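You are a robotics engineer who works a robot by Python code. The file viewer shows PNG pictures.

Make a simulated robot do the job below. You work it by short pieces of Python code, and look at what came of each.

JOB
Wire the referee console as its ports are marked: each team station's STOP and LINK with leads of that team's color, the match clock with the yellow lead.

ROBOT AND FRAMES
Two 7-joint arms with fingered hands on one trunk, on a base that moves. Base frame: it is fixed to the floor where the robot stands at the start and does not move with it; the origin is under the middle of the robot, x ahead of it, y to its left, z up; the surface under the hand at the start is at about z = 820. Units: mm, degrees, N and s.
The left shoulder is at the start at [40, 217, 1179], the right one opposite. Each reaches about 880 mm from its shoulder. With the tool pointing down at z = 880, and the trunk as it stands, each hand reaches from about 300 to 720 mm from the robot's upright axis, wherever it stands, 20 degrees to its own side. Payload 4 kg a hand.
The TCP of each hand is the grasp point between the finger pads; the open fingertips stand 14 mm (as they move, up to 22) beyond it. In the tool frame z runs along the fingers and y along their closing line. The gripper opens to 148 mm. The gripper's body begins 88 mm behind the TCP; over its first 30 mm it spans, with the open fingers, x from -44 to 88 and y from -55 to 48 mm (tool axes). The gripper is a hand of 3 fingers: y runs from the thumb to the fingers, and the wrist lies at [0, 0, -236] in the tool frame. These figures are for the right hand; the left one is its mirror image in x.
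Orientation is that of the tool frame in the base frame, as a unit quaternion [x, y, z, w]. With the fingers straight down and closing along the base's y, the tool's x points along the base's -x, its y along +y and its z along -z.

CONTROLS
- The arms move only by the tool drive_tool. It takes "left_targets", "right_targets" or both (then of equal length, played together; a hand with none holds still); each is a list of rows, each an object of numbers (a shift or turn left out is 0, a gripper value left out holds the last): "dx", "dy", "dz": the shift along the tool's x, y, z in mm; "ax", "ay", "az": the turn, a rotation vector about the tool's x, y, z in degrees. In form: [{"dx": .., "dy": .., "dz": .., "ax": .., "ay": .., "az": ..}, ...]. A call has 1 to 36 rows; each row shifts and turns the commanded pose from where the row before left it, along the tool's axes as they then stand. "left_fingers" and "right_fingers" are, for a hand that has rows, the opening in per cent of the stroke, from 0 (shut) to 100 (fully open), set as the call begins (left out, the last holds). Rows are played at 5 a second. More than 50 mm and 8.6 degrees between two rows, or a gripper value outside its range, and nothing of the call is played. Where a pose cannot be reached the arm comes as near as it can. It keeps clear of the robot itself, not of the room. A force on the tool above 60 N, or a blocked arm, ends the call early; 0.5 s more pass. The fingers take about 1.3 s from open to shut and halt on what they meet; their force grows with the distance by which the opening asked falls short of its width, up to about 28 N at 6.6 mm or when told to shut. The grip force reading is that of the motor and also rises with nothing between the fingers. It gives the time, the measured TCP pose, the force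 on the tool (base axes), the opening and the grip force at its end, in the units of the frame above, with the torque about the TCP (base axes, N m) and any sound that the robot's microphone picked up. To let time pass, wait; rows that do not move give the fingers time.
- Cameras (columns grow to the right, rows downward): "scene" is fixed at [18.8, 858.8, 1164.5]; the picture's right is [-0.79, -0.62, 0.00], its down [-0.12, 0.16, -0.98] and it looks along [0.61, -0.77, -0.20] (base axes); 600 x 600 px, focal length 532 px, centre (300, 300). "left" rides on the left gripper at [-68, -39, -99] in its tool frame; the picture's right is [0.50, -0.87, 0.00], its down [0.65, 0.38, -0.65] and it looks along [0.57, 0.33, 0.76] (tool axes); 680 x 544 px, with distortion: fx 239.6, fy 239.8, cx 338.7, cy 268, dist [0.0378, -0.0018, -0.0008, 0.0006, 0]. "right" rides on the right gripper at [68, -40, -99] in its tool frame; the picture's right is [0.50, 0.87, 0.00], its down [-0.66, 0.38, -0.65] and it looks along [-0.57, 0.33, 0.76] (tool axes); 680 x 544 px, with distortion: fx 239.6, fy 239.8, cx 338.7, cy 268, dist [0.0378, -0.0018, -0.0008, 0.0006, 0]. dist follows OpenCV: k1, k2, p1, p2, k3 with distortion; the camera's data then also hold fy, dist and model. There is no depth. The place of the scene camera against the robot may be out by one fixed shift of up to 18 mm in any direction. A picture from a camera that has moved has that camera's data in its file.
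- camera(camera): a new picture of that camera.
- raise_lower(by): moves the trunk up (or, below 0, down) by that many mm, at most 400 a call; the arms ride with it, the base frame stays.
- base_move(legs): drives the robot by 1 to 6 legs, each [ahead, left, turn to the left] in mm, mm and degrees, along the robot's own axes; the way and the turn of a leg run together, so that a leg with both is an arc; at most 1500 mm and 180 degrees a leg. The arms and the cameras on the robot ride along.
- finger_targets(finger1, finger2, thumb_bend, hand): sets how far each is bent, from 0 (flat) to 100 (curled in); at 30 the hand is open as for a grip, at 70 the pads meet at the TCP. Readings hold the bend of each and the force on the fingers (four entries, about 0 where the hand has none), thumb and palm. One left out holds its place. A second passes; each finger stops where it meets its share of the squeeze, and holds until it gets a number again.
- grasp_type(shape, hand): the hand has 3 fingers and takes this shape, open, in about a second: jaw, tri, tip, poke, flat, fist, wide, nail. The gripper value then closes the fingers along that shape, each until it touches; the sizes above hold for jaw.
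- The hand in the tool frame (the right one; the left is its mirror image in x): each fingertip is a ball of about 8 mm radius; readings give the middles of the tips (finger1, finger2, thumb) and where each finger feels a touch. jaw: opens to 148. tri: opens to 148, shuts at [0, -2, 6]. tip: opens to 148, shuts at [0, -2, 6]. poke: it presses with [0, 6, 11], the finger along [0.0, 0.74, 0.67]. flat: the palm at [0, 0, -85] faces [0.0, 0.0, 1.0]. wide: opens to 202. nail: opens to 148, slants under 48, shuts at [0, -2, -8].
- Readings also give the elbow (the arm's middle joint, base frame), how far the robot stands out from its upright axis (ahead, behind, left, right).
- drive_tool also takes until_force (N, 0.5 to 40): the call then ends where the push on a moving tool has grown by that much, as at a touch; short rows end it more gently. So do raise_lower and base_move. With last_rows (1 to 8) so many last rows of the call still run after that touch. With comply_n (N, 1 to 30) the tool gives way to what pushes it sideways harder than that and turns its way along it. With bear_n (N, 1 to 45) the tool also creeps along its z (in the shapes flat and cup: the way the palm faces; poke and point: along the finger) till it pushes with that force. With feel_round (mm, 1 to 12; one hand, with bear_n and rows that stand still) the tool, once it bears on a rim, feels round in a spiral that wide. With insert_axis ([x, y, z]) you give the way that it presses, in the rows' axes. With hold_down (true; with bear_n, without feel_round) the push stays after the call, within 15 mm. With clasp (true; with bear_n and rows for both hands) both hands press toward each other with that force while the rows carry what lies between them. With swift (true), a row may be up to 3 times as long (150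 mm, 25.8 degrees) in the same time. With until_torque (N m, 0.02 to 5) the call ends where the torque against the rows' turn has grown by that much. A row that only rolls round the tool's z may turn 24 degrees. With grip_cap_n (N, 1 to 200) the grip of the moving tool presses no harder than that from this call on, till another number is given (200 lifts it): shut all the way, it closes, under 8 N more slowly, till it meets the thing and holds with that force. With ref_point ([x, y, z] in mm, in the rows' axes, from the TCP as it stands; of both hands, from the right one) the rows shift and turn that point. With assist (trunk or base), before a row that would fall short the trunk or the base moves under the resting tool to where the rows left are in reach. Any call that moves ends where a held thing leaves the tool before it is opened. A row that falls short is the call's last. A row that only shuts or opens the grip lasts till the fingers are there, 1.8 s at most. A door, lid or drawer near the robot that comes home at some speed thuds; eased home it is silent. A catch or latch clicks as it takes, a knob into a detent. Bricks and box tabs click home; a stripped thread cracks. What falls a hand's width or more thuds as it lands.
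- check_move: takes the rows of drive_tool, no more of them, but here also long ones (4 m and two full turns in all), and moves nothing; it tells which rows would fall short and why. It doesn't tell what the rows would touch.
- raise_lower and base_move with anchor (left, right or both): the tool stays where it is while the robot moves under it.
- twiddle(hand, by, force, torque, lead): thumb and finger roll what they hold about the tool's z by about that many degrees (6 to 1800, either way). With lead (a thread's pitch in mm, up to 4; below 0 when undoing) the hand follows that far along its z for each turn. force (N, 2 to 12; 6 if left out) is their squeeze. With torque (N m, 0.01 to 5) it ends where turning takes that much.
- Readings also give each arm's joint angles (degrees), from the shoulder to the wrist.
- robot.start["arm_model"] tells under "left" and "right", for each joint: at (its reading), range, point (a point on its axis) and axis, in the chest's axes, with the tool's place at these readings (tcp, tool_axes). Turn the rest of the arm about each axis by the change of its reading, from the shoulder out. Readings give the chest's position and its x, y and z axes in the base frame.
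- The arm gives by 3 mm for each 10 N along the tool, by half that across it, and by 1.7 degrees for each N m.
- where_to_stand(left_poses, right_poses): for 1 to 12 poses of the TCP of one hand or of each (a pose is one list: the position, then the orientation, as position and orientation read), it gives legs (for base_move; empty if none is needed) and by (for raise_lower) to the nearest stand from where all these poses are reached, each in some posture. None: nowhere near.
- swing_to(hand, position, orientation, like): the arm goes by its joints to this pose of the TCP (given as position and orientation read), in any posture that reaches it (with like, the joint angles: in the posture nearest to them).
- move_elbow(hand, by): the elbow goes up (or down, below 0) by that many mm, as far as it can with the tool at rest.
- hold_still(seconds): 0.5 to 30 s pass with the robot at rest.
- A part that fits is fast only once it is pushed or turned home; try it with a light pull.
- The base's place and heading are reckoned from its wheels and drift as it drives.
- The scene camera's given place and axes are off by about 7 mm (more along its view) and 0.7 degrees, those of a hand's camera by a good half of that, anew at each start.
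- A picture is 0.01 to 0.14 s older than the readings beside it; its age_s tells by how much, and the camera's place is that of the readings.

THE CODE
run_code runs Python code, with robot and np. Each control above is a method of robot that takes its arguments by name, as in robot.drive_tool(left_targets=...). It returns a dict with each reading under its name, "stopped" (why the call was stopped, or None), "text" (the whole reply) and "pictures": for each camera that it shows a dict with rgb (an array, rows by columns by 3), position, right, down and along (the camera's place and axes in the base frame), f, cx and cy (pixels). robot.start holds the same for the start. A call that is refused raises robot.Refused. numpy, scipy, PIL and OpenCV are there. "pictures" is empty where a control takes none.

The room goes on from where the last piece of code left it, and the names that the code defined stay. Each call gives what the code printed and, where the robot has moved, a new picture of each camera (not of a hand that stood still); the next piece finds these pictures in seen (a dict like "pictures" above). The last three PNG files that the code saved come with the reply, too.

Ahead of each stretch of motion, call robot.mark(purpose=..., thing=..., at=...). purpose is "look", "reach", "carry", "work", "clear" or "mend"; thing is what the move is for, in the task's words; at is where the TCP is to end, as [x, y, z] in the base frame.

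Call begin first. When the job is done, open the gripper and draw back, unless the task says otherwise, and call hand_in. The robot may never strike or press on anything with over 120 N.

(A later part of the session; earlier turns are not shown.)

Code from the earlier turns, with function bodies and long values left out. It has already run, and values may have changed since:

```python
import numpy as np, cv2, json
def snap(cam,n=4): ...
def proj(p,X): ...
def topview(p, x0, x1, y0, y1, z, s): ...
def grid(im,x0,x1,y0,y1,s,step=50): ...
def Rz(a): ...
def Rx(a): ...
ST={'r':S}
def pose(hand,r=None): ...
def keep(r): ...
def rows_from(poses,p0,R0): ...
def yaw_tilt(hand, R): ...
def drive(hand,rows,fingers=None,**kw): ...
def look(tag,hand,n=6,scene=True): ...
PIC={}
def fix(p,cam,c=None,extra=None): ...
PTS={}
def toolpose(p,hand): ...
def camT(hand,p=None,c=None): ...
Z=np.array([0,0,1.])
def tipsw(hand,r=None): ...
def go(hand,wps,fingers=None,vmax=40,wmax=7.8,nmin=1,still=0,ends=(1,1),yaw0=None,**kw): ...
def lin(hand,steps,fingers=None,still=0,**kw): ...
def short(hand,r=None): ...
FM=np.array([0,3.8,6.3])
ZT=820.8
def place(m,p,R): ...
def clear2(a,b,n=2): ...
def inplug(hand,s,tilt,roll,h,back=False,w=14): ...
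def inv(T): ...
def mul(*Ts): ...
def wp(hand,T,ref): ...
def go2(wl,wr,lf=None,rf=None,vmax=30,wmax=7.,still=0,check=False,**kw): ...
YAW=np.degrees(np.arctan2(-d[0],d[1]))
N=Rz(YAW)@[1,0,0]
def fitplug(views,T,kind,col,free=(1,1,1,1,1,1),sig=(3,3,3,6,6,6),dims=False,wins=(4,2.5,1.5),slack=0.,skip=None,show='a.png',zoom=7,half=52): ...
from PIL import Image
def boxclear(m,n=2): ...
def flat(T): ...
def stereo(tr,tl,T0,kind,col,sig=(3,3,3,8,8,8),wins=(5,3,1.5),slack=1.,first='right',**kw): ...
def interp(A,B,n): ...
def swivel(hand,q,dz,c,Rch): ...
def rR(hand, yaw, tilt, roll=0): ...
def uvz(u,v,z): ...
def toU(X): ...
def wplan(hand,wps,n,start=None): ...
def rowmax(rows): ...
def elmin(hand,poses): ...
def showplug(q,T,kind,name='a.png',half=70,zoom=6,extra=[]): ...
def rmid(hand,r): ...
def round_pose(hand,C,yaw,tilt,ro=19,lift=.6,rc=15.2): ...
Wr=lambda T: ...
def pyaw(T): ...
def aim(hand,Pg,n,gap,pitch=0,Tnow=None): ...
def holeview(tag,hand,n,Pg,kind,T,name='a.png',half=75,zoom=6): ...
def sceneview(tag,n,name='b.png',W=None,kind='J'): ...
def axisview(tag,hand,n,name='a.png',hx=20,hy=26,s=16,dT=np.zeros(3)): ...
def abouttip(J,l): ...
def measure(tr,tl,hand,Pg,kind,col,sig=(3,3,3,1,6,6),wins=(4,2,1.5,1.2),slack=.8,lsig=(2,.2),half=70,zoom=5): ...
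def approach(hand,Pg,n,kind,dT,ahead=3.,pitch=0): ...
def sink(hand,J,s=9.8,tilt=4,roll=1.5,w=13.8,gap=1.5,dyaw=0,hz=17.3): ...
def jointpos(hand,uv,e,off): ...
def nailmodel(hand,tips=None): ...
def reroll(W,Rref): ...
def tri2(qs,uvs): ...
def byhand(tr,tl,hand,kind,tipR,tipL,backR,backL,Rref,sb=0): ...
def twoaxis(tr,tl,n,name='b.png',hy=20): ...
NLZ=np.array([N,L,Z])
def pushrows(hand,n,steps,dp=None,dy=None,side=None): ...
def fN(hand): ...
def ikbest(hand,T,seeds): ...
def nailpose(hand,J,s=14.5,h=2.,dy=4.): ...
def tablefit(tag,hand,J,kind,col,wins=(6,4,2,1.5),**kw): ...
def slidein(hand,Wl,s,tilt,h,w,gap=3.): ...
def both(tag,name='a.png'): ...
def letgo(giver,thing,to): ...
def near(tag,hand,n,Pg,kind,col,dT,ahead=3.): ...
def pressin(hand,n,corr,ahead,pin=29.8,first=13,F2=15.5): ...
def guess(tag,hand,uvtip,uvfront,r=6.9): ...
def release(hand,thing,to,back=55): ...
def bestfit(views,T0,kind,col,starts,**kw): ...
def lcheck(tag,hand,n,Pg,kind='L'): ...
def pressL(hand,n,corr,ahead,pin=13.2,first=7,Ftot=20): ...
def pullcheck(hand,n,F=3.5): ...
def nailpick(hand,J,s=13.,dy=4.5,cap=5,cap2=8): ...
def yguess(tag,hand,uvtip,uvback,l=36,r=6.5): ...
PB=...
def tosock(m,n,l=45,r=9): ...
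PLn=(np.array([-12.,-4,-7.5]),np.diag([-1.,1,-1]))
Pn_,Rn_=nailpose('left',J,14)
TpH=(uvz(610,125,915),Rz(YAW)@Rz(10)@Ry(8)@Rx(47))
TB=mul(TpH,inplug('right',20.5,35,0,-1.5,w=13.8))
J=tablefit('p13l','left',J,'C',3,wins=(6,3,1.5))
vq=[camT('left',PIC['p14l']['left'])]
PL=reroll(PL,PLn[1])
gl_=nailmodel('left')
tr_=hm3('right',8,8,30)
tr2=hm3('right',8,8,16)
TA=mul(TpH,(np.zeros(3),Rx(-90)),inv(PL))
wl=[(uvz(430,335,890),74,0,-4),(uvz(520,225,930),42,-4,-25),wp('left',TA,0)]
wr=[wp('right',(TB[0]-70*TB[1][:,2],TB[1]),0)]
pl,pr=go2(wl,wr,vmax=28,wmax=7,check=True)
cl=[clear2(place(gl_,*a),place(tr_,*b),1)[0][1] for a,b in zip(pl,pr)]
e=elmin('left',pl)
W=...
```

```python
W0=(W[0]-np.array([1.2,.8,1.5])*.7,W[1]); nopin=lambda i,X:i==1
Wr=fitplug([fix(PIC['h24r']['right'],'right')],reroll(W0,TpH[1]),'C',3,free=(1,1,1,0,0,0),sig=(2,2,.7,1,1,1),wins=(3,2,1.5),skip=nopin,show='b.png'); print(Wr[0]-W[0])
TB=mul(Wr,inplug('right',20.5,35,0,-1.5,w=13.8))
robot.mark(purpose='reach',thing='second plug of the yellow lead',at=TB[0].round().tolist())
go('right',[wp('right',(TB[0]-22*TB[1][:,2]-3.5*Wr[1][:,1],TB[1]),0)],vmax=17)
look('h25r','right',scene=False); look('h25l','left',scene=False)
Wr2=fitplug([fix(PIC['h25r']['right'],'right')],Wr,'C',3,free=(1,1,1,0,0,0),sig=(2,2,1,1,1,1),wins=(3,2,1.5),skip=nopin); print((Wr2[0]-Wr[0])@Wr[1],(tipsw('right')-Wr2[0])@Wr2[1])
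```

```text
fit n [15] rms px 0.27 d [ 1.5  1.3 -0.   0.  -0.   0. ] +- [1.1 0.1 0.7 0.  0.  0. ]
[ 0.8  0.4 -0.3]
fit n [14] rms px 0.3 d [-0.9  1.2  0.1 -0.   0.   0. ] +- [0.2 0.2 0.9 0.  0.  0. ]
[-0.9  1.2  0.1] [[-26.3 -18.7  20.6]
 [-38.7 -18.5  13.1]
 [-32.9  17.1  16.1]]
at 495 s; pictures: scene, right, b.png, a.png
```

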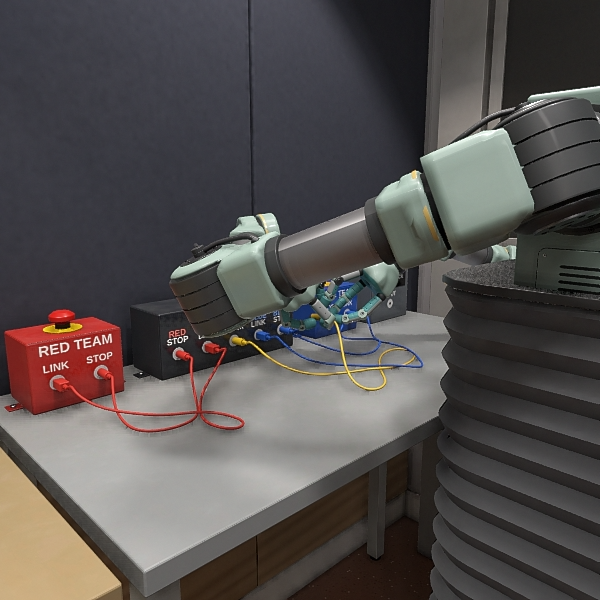

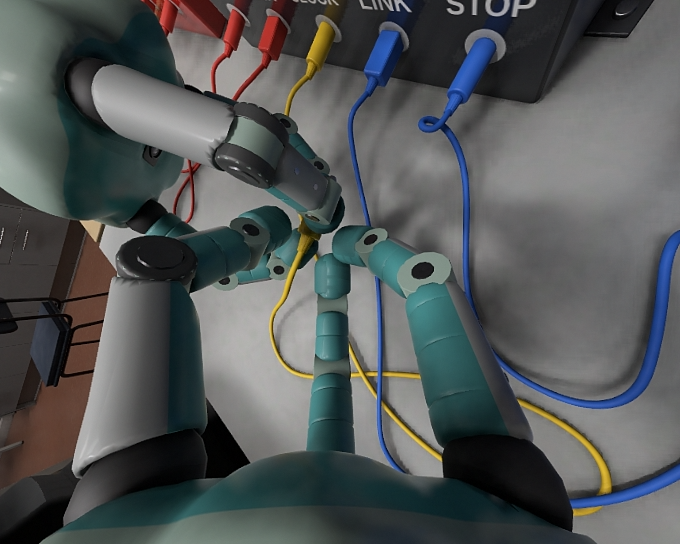

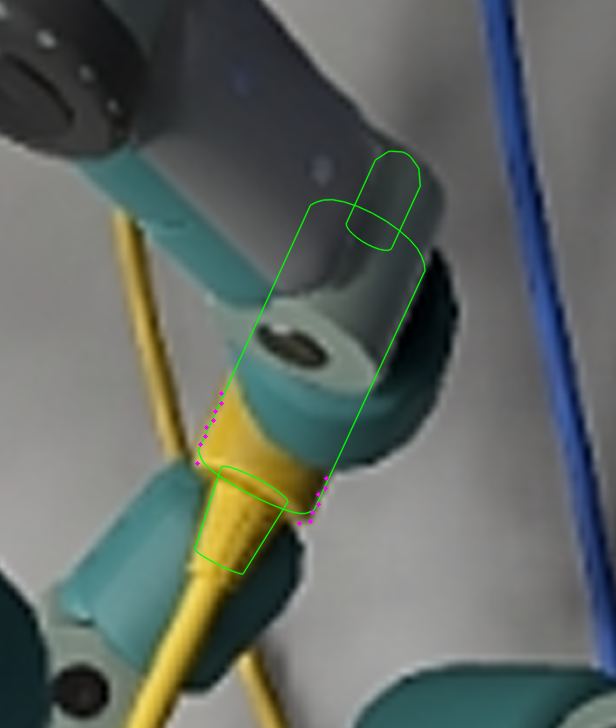

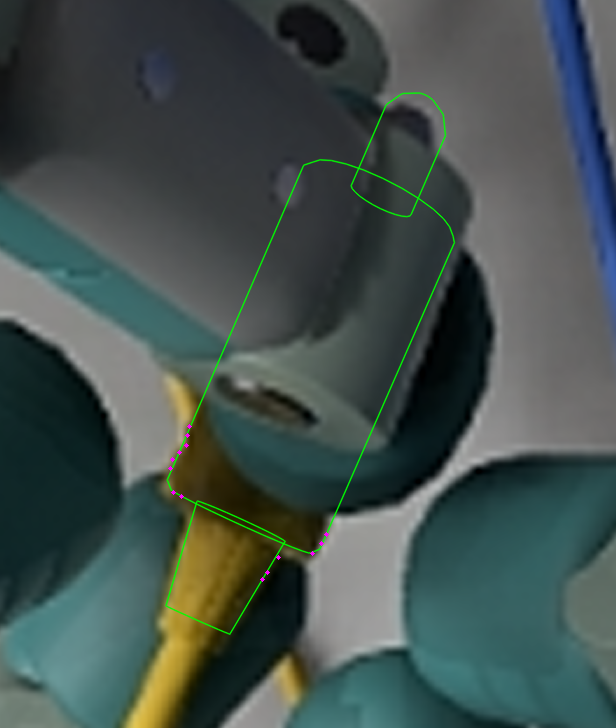

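```python
Wr=(Wr2[0]-1.2*Wr2[1][:,0],Wr2[1]); TB=mul(Wr,inplug('right',20.5,35,0,-1.5,w=13.8)); sd=-Wr[1][:,1]
p,R=pose('right'); a=TB[0]+3*sd
drive('right',rows_from([(p+(a-p)*t,TB[1]) for t in (.25,.5,.7,.87,1)],p,R),until_force=1.5)
p,R=pose('right'); print('off',(p-TB[0])@Wr[1],ST['r']['stopped'],ST['r']['right_finger forces'])
if not ST['r']['stopped']:
    drive('right',rows_from([(p+(TB[0]-p)*t,TB[1]) for t in (.55,1)],p,R),until_force=1.5)
print('off',(pose('right')[0]-TB[0])@Wr[1],ST['r']['stopped'],ST['r']['right_finger forces'],ST['r']['left_finger forces'],'tips',(tipsw('right')-Wr[0])@Wr[1],ST['r'].get('right_touch')); both('h26')
```

```text
off [ 0.5 -2.4 -0.1] None [0.0, 0.0, 0.0, 0.0, 0.0, 0.0]
off [ 0.  -1.6 -0.6] None [0.0, 0.1, 0.0, 0.0, 0.0, 0.0] [2.0, 3.9, 0.0, 0.1, 5.5, 0.0] tips [[-13.8 -14.9   1. ]
 [-26.3 -14.   -5.3]
 [-20.8  21.7  -2.2]] None
at 497 s; pictures: scene, right, a.png
```

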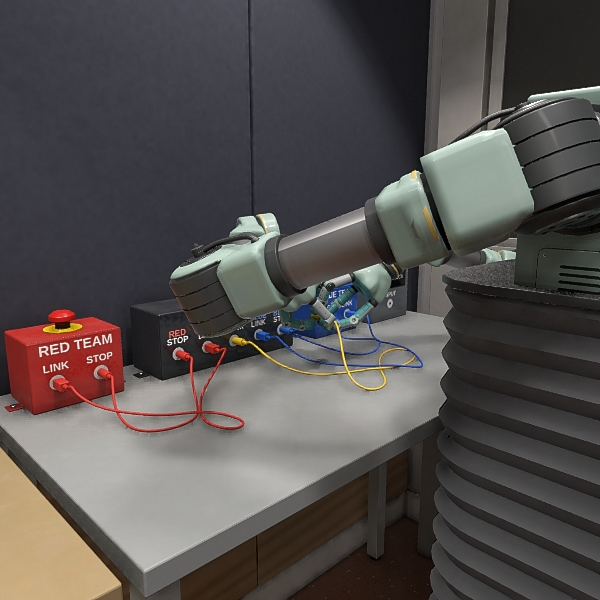

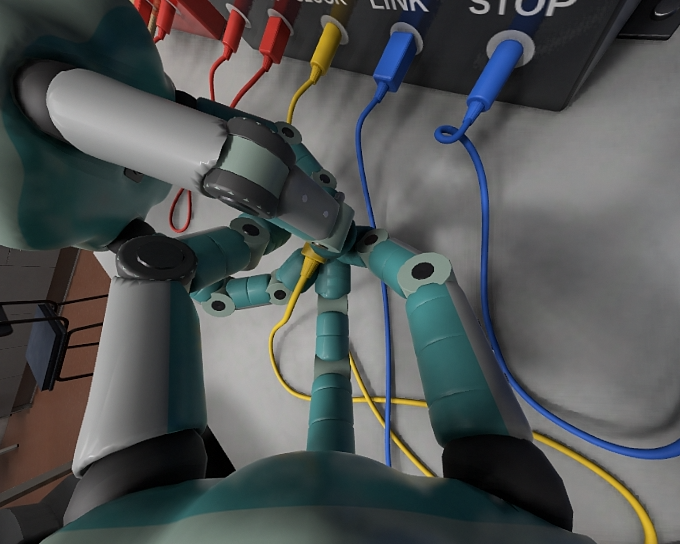

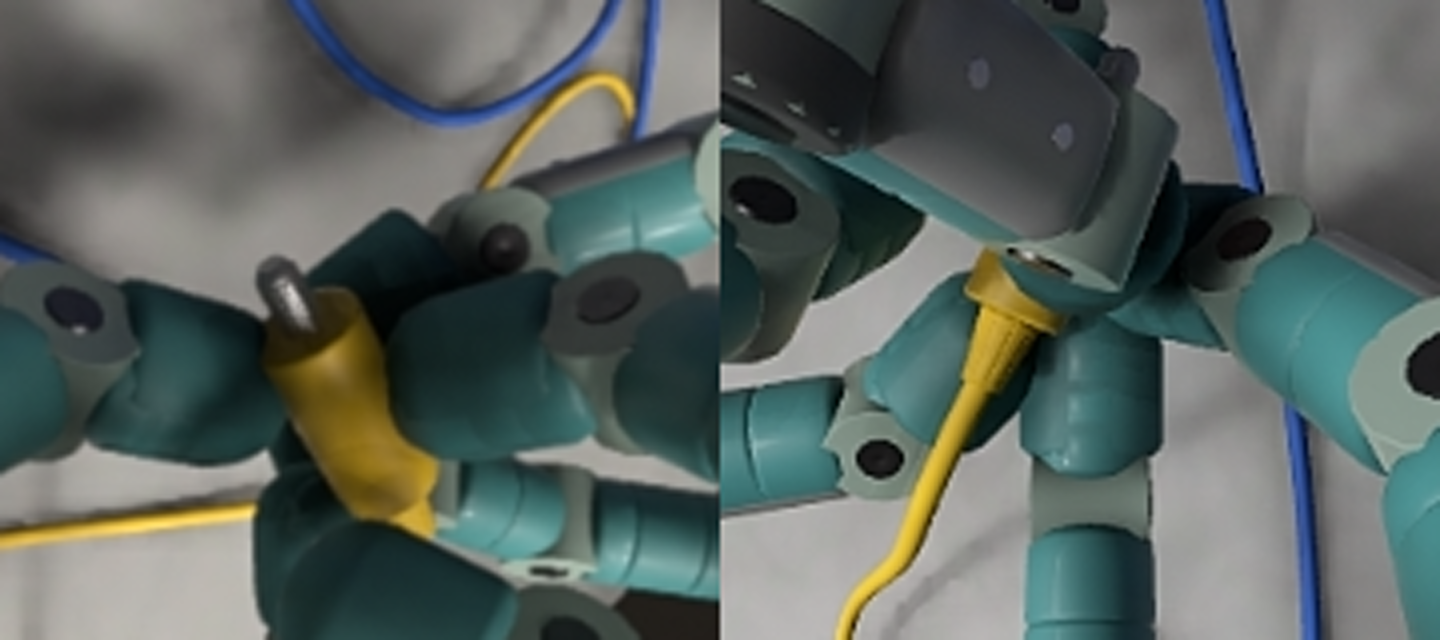

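```python
lin('right',[1.2*Wr[1][:,1],.9*Wr[1][:,1]],until_force=1.5); print(ST['r']['right_finger forces'],(tipsw('right')-Wr[0])@Wr[1],ST['r'].get('right_touch'))
tp=(tipsw('right')-Wr[0])@Wr[1]
if abs(tp[:2,1].mean()+12.8)<1.3:
    keep(robot.finger_targets(thumb_bend=75,hand='right')); short('right'); print(ST['r']['left_finger forces'])
both('h27')
```

```text
[3.0, 0.1, 0.1, 0.1, 0.1, 0.1] [[-16.7 -12.    2.5]
 [-28.6 -12.7  -5.1]
 [-22.6  23.   -1.4]] [[4.8, -1.6, 6.4], None, None]
t 500.2 stop: None | p [597.1  34.9 914.6] ytr [-6.6 24.5 46.1] F [0.2, 2.9, 1.1] mean [0.21, 0.64, 0.47] T [-0.03, -0.01, 0.03]
   bend [65.0, 68.0, 69.0] ff [11.8, 5.5, 0.1, 0.0, 22.9, 0.0] grip 20.1 tips [[10.1, 9.1, 8.9], [-7.7, 7.1, 7.2], [-1.0, -11.6, 7.3]]
   + left_touch [[-12.0, -0.3, -4.4], [9.9, 2.6, -8.0], [-1.9, -12.0, -3.4]]
   + right_touch [[9.4, 5.4, 8.6], [-4.0, 4.0, 6.0], [1.0, -8.1, 6.7]]
   + stops so far 1
[3.4, 0.1, 0.0, 0.0, 5.2, 0.1]
at 500 s; pictures: scene, right, a.png
```

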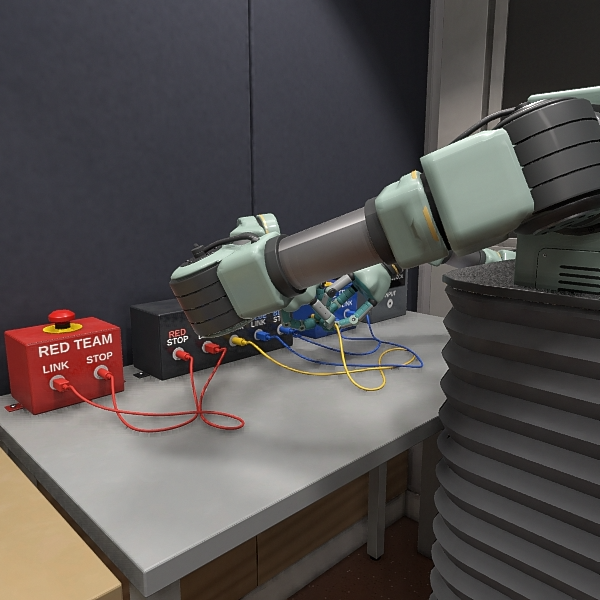

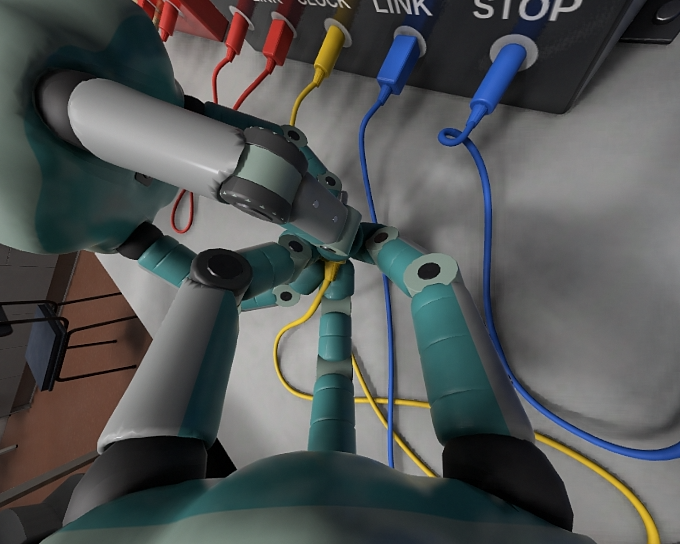

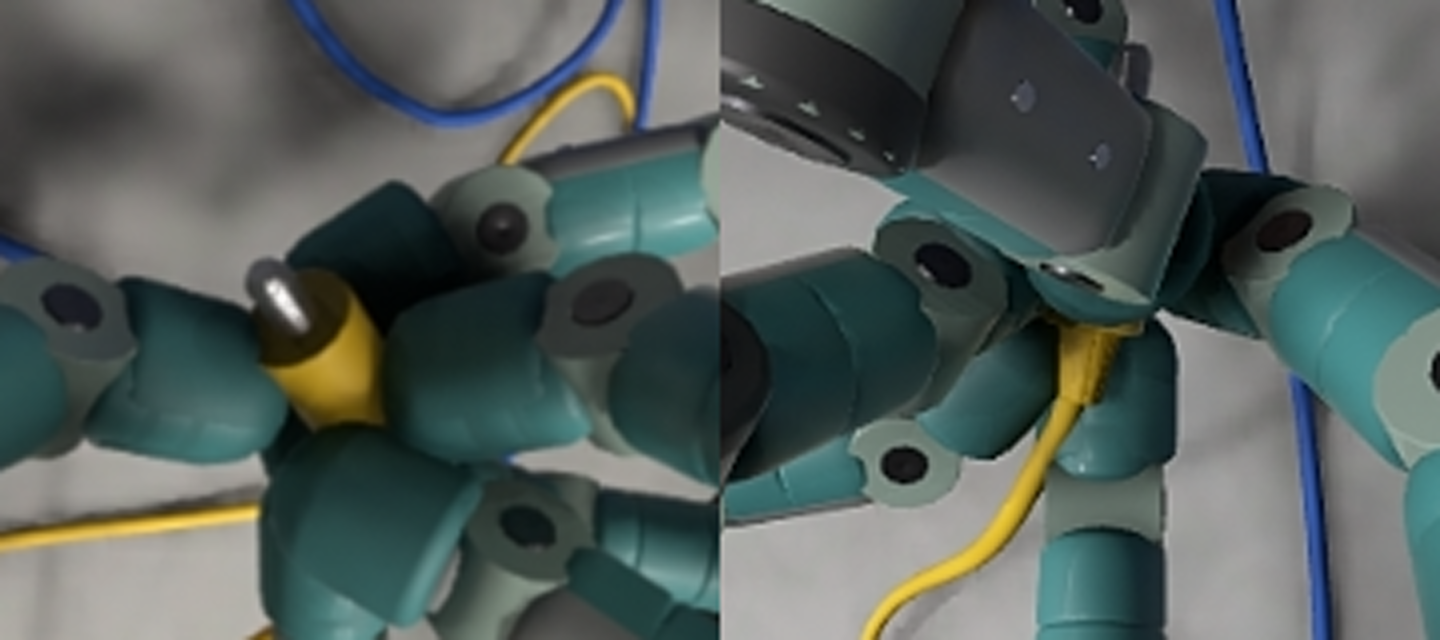

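```python
import inspect
both('hv9')
r=ST['r']
print(r['text'])
```

```text
time: 500.2
left_position: [603.8, 39.6, 908.4]
left_orientation: [-0.088, 0.924, -0.366, -0.061]
left_ft_force: [0.1, -2.2, -1.2]
left_mean force: [-0.2, -0.62, -0.79]
left_torque: [0.01, -0.07, 0.03]
left_width: 16.8
left_grasp_force: 6.8
left_shape: nail
left_bend: [72.0, 72.0, 58.0]
left_finger forces: [3.4, 0.1, 0.0, 0.0, 5.2, 0.1]
left_fingertips: [[-13.1, 7.8, -9.1], [13.1, 6.0, -8.1], [0.2, -17.1, -8.8]]
left_touch: [[-12.0, -0.3, -4.4], [9.9, 2.6, -8.0], [-1.9, -12.0, -3.4]]
left_joint angles: [64.8, 27.4, -66.5, 89.0, -110.2, 74.1, -40.6]
left_elbow: [463.1, 435.5, 1046.4]
right_position: [597.1, 34.9, 914.6]
right_orientation: [0.893, -0.135, 0.217, -0.371]
right_ft_force: [0.2, 2.9, 1.1]
right_mean force: [0.21, 0.64, 0.47]
right_torque: [-0.03, -0.01, 0.03]
right_width: 8.9
right_grasp_force: 20.1
right_shape: fingers
right_bend: [65.0, 68.0, 69.0]
right_finger forces: [11.8, 5.5, 0.1, 0.0, 22.9, 0.0]
right_fingertips: [[10.1, 9.1, 8.9], [-7.7, 7.1, 7.2], [-1.0, -11.6, 7.3]]
right_touch: [[9.4, 5.4, 8.6], [-4.0, 4.0, 6.0], [1.0, -8.1, 6.7]]
right_joint angles: [50.1, 33.7, -55.1, 111.2, -140.0, 68.5, -36.9]
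right_elbow: [299.5, -307.3, 985.3]
trunk travel left (down, up): [-349.0, 156.0]
robot x, y, heading: [64.9, 127.3, -8.1]
stands out: [647.0, 276.0, 437.0, 475.0]
chest position: [69.5, 127.0, 1177.9]
chest axes: [[0.99, -0.1407, -0.0048], [0.1407, 0.9901, 0.0002], [0.0047, -0.0008, 1.0]]
stops so far: 1
at 500 s; pictures: a.png
```

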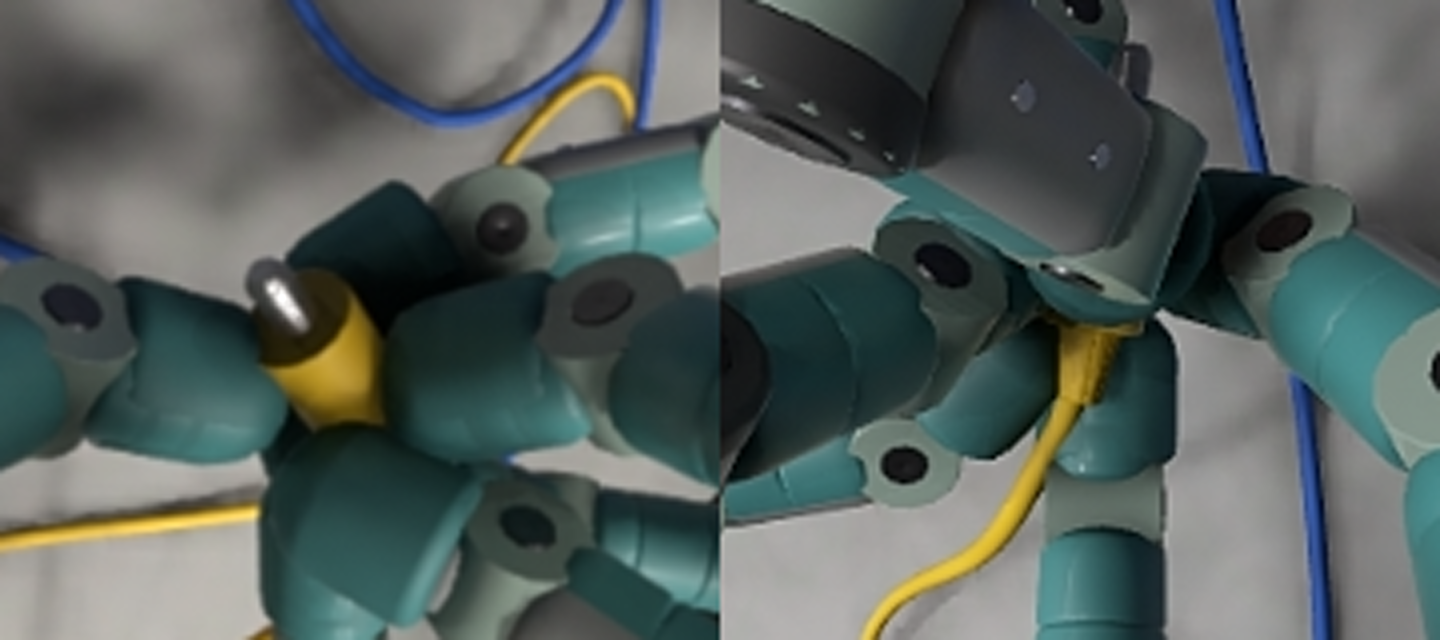

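```python
letgo('left','yellow lead plug',uvz(605,-70,945))
r=ST['r']; print(r['stopped'],r['right_finger forces'],r['right_fingertips'],r['right_touch'],r['right_mean force'] if 'right_mean force' in r else r['right_ft_force'])
both('y1')
```

```text
giver grip 0.0
None [7.4, 0.1, 0.0, 0.1, 10.4, 0.0] [[16.5, 1.2, 9.5], [-8.7, 8.8, 7.8], [-0.9, 1.5, 0.1]] [[17.5, 2.4, 2.0], None, [2.0, 1.1, -0.4]] [0.5, 0.9, -0.1]
at 507 s; pictures: scene, right, left, a.png
```

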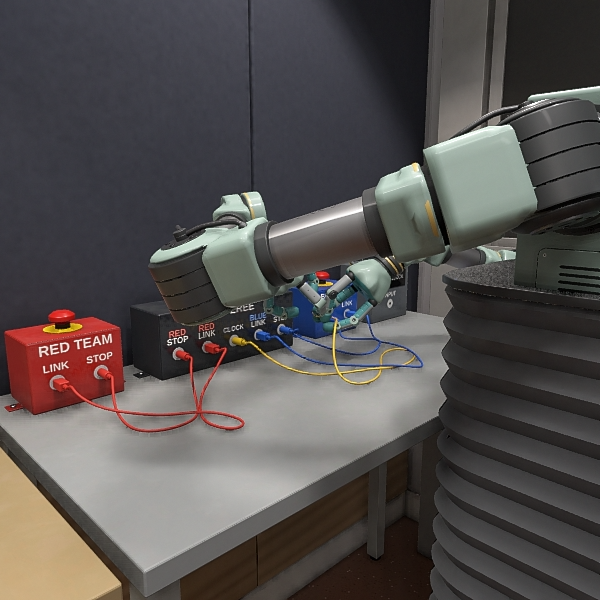

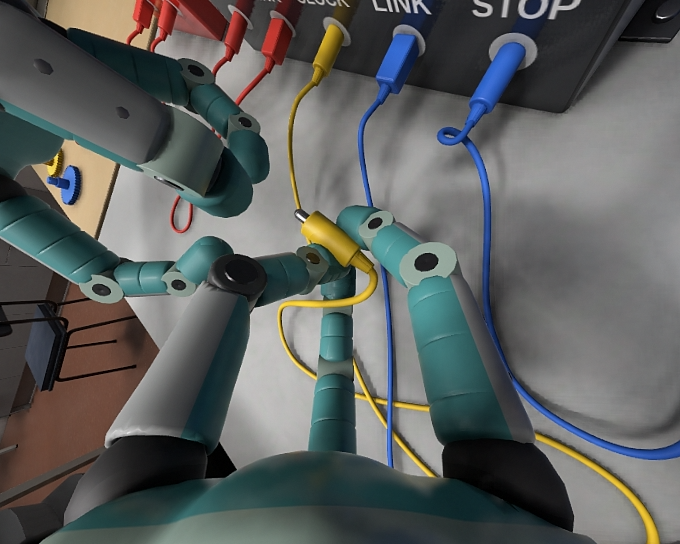

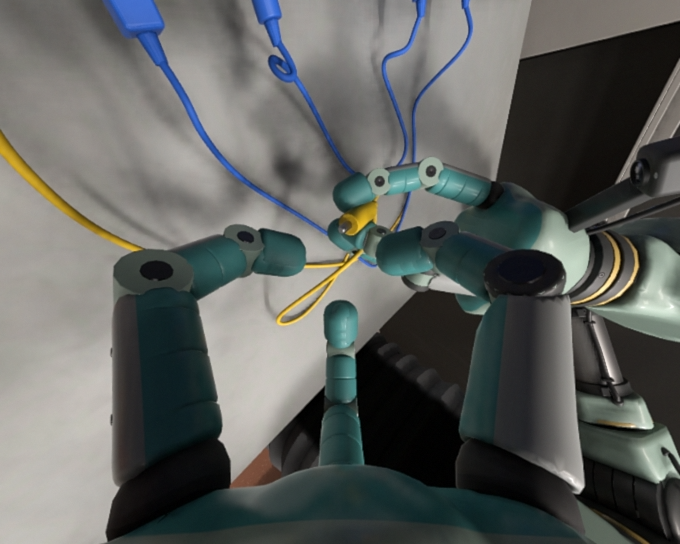

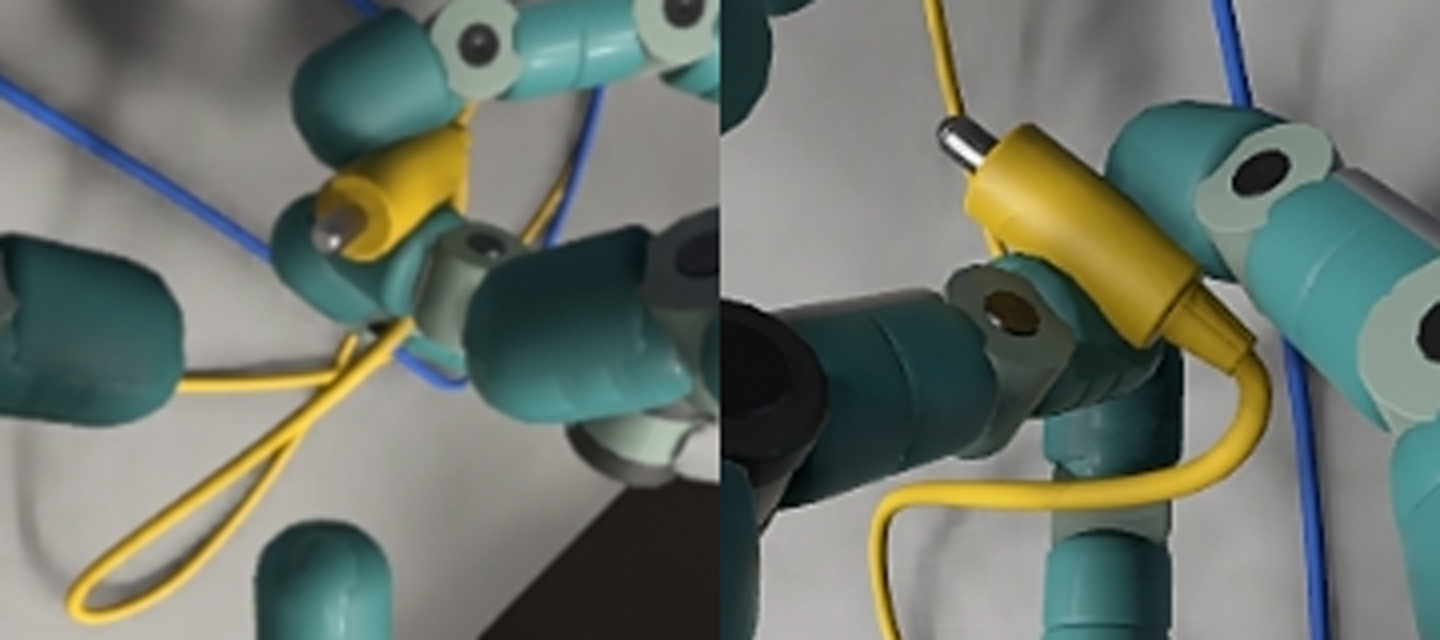

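```python
print(pose('left')[0],pose('right')[0]); print(ST['r']['right_bend'])
Pq=byhand('y1r','y1l','right','C',(296.3,211.5),(342.5,229.8),(310,222.5),(348.75,224.25),pose('right')[1])
print(Pq[0],Pq[1].T)
TR=toolpose(PIC['y1r']['right'],'right')
views=[fix(PIC['y1r']['right'],'right'),fix(PIC['y1l']['left'],'left')]
Wq=bestfit(views,mul(TR,Pq),'C',3,[(0,0,0,0,0),(0,0,0,10,0),(0,0,0,-10,0),(0,0,0,0,10),(0,0,0,0,-10)],free=(1,1,1,0,1,1),sig=(3,3,3,1,10,10),slack=1.)
Wq=fitplug(views,Wq,'C',3,free=(1,1,1,0,1,1),sig=(3,3,3,1,10,10),slack=1.,wins=(2,1.5,1.2))
Pq=mul(inv(TR),Wq); print('in tool',Pq[0],Pq[1][:,0]); print('world',toU(Wq[0]),NLZ@Wq[1][:,0])
print('tips in plug',(TR[0]+np.array(ST['r']['right_fingertips'])@TR[1].T-Wq[0])@Wq[1])
TL=pose('left'); print('in left tool',mul(inv(TL),Wq)[0],mul(inv(TL),Wq)[1][:,0])
```

```text
[605.7  73.1 944.5] [597.8  34.2 915.7]
[64.0, 67.0, 76.0]
length 8.9
[  9.5 -18.4   7.9] [[-0.  -0.9  0.4]
 [ 1.  -0.   0. ]
 [ 0.   0.4  0.9]]
[(94, '0.4'), (98, '0.44'), (100, '0.48'), (100, '0.49'), (86, '0.73')]
fit n [83, 16] rms px 0.38 d [-0.  -0.   0.  -0.   0.1  0. ] +- [0.1 0.2 0.3 0.  0.7 0.4] shift [[ 0.3  2.  -0.4]]
in tool [ 10.6 -19.1   6.9] [-0.1 -0.9  0.5]
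world [600.2 128.1 926.4] [0.1 0.9 0.3]
tips in plug [[-16.7   4.9  12.2]
 [-22.8 -20.7  14.2]
 [-20.6 -12.7   4. ]]
in left tool [-6.2 -8.5 31.1] [-0.3  0.4 -0.9]
at 507 s; pictures: a.png
```

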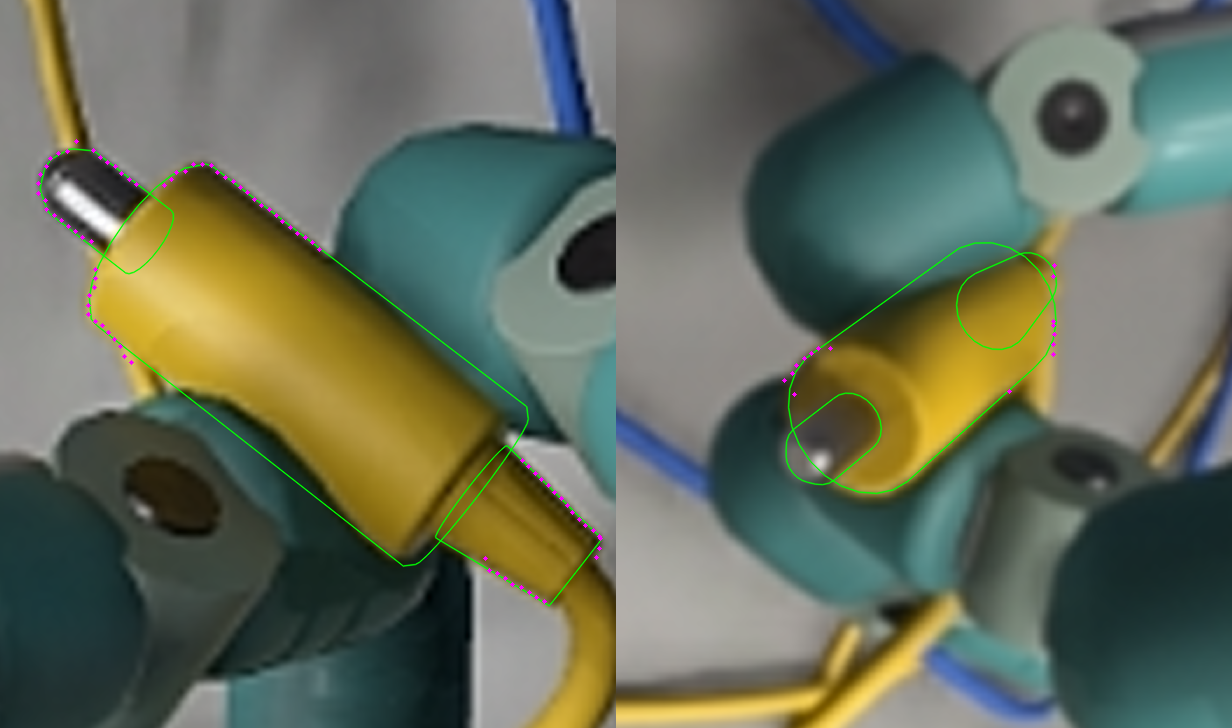

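```python
import linecache
ks=sorted([k for k in linecache.cache if k.startswith('code')],key=lambda s:int(s[4:]))
print(ks[-14:])
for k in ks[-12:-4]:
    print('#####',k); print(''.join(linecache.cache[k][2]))
```

```text
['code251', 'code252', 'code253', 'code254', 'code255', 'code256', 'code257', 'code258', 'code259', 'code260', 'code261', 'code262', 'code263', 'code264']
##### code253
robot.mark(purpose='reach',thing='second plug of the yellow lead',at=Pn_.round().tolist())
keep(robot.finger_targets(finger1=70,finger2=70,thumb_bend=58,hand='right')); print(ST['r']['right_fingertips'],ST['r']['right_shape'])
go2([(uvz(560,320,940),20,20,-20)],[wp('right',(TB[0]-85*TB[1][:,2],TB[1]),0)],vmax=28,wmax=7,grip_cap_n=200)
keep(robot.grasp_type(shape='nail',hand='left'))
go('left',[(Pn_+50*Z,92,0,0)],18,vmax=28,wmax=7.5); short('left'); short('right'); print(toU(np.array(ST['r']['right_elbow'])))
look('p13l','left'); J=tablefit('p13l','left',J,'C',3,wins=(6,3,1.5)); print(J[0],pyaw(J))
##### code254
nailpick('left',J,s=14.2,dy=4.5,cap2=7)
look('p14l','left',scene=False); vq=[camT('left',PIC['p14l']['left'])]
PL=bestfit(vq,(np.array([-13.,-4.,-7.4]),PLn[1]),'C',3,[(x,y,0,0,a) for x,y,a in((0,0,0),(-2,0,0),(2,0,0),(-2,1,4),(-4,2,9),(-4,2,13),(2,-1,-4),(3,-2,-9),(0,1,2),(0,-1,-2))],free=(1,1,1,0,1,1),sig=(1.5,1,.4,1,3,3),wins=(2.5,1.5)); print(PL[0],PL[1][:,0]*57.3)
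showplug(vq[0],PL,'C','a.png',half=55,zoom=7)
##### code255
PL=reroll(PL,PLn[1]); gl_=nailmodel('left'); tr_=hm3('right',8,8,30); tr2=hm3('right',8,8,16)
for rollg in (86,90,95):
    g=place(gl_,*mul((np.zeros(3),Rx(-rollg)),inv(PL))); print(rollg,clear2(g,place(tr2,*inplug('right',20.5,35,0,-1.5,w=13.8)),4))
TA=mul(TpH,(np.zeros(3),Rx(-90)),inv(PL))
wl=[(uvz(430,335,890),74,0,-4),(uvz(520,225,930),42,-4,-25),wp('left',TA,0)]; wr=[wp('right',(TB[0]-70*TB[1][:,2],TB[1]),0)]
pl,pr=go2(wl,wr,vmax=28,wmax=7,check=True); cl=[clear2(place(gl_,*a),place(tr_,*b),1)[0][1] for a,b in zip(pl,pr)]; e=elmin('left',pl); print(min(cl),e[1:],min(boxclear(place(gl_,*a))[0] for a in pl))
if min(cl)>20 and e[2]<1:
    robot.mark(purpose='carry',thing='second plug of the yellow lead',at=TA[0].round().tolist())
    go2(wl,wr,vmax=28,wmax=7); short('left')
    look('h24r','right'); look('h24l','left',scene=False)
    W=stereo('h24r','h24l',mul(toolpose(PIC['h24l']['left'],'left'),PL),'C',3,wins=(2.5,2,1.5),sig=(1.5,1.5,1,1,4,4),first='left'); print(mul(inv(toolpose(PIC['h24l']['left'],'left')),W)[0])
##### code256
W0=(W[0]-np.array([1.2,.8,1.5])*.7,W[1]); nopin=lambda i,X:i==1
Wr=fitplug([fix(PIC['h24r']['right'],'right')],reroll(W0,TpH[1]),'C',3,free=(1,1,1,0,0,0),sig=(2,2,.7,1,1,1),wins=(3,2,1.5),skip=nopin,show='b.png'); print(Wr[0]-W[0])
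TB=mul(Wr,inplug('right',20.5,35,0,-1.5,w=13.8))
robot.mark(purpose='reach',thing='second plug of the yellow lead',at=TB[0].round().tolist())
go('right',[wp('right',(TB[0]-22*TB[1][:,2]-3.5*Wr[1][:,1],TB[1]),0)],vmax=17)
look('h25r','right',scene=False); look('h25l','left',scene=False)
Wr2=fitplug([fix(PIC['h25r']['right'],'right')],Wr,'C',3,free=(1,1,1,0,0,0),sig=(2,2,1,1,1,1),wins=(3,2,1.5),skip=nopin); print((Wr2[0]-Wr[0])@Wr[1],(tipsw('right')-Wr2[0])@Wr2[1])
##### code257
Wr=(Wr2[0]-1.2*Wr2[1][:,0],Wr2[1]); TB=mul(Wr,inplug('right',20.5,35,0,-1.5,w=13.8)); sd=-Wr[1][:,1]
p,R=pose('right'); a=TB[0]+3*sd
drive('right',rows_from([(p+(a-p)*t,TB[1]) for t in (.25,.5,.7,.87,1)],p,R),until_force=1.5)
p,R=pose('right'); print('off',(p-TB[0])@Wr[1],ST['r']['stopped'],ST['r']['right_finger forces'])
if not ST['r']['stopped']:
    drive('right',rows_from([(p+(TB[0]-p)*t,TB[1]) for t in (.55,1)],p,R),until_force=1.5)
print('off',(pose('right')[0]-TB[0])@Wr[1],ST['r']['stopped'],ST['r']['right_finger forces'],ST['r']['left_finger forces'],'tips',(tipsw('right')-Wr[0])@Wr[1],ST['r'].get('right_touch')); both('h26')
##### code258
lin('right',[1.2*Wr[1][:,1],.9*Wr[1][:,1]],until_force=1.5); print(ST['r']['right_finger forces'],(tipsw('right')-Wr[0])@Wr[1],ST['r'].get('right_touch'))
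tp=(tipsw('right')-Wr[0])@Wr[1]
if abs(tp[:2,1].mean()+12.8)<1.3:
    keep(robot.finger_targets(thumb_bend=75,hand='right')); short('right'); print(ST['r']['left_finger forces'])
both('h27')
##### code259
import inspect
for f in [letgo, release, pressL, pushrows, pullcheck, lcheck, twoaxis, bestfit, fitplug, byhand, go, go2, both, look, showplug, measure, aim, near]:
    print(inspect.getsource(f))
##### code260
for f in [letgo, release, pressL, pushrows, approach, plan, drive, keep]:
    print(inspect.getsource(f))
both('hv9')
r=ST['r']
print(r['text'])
at 507 s; pictures: none, as the robot has not moved
```

```python
ims=[]
for t in('q2','q3','q4'):
    a=PIC[t+'l']['left']['rgb'][150:330,250:450]
    ims.append(cv2.resize(a,None,fx=2.6,fy=2.6,interpolation=cv2.INTER_CUBIC))
ims2=[]
for t in('q2','q3','q4'):
    q=fix(PIC[t+'r']['right'],'right'); c=proj(q,PTS['cC']-15*N)[0].astype(int)
    a=q['rgb'][max(0,c[1]-45):max(0,c[1]-45)+90,c[0]-50:c[0]+50]; ims2.append(cv2.resize(a,None,fx=5.2,fy=5.2,interpolation=cv2.INTER_CUBIC))
Image.fromarray(np.vstack([np.hstack(ims),np.hstack(ims2)])).save('a.png')
PB1=PB
print('PB',PB[0],np.array(yaw_tilt('left',inv(PB)[1])))
for t in('h23r','q2l','q3l','q4l'):
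    r=PIC[t]['r']; print(t,(np.array(r['left_fingertips'])-PB[0])@PB[1],r['left_ft_force'],toU(np.array(r['left_position'])))
print('FM',FM)
for s in(17,18,19,20.5):
    for tl in(35,40,45):
        Tf=mul((PTS['CK'],Rz(YAW)@Rx(15)),inplug('right',s,tl,0,-1.5,w=13.8)); m=place(hm3('right',8,8,16),*Tf)
        print(s,tl,boxclear(m,1),'table',round((m[0][:,2]-m[0][:,3]).min()-ZT,1))
```

```text
PB [-16.5  -4.9  18.8] [ 0.5 39.4  0.1]
h23r [[-14.4  10.9   5.1]
 [-26.3  11.7  -4.5]
 [-19.7 -11.6  -2. ]] [0.1, -0.2, 0.4] [576.8 228.  915.9]
q2l [[-14.4  10.9   5.1]
 [-26.3  11.7  -4.5]
 [-19.7 -11.6  -2. ]] [0.2, -0.2, -0.4] [690.7 237.9 864.1]
q3l [[-18.   13.4   4.7]
 [-28.2   4.2  -5.8]
 [-20.7  -9.2  -1. ]] [-13.1, -1.7, 1.3] [707.1 233.9 863.8]
q4l [[-13.8  13.2   4. ]
 [-27.3   4.   -5.4]
 [-20.7  -9.2  -1. ]] [-0.3, -1.8, -0.2] [704.4 236.  863.9]
FM [0.  3.8 6.3]
17 35 [(1.4, 'clk', 'f+1')] table 28.4
17 40 [(3.6, 'clk', 'f+1')] table 28.3
17 45 [(4.7, 'clk', 'f+nail')] table 26.2
18 35 [(2.4, 'clk', 'f+1')] table 28.4
18 40 [(4.6, 'clk', 'f+1')] table 28.3
18 45 [(5.7, 'clk', 'f+nail')] table 26.2
19 35 [(3.4, 'clk', 'f+1')] table 28.4
19 40 [(5.6, 'clk', 'f+1')] table 28.3
19 45 [(6.7, 'clk', 'f+nail')] table 26.2
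20.5 35 [(4.9, 'clk', 'f+1')] table 28.4
20.5 40 [(7.1, 'clk', 'f+1')] table 28.3
20.5 45 [(8.2, 'clk', 'f+nail')] table 26.2
at 507 s; pictures: a.png
```

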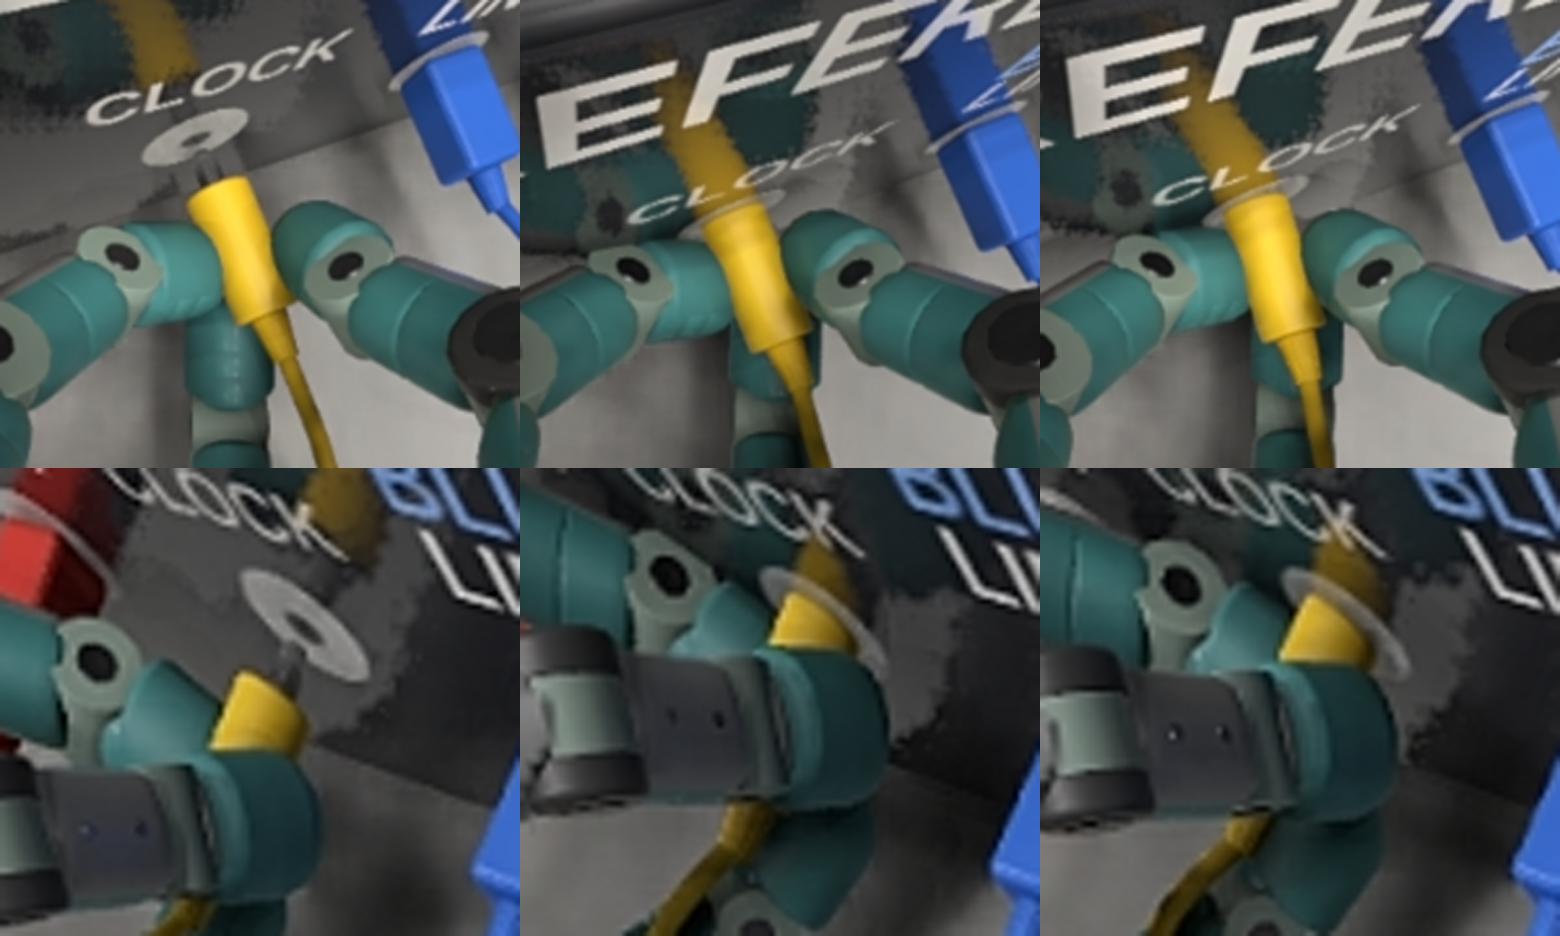

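```python
x0,x1,y0,y1=380,760,-260,330; s=1.5
a=grid(topview(fix(PIC['y1r']['right'],'right'),x0,x1,y0,y1,ZT+2,s),x0,x1,y0,y1,s,50)
b=grid(topview(fix(PIC['y1l']['left'],'left'),x0,x1,y0,y1,ZT+2,s),x0,x1,y0,y1,s,50)
Image.fromarray(np.hstack([a,b])).save('a.png')
sc=snap('scene',6); Image.fromarray(cv2.resize(sc['rgb'][270:420,200:450],None,fx=5,fy=5,interpolation=cv2.INTER_CUBIC)).save('b.png')
```

```text
at 512 s; pictures: a.png, b.png
```

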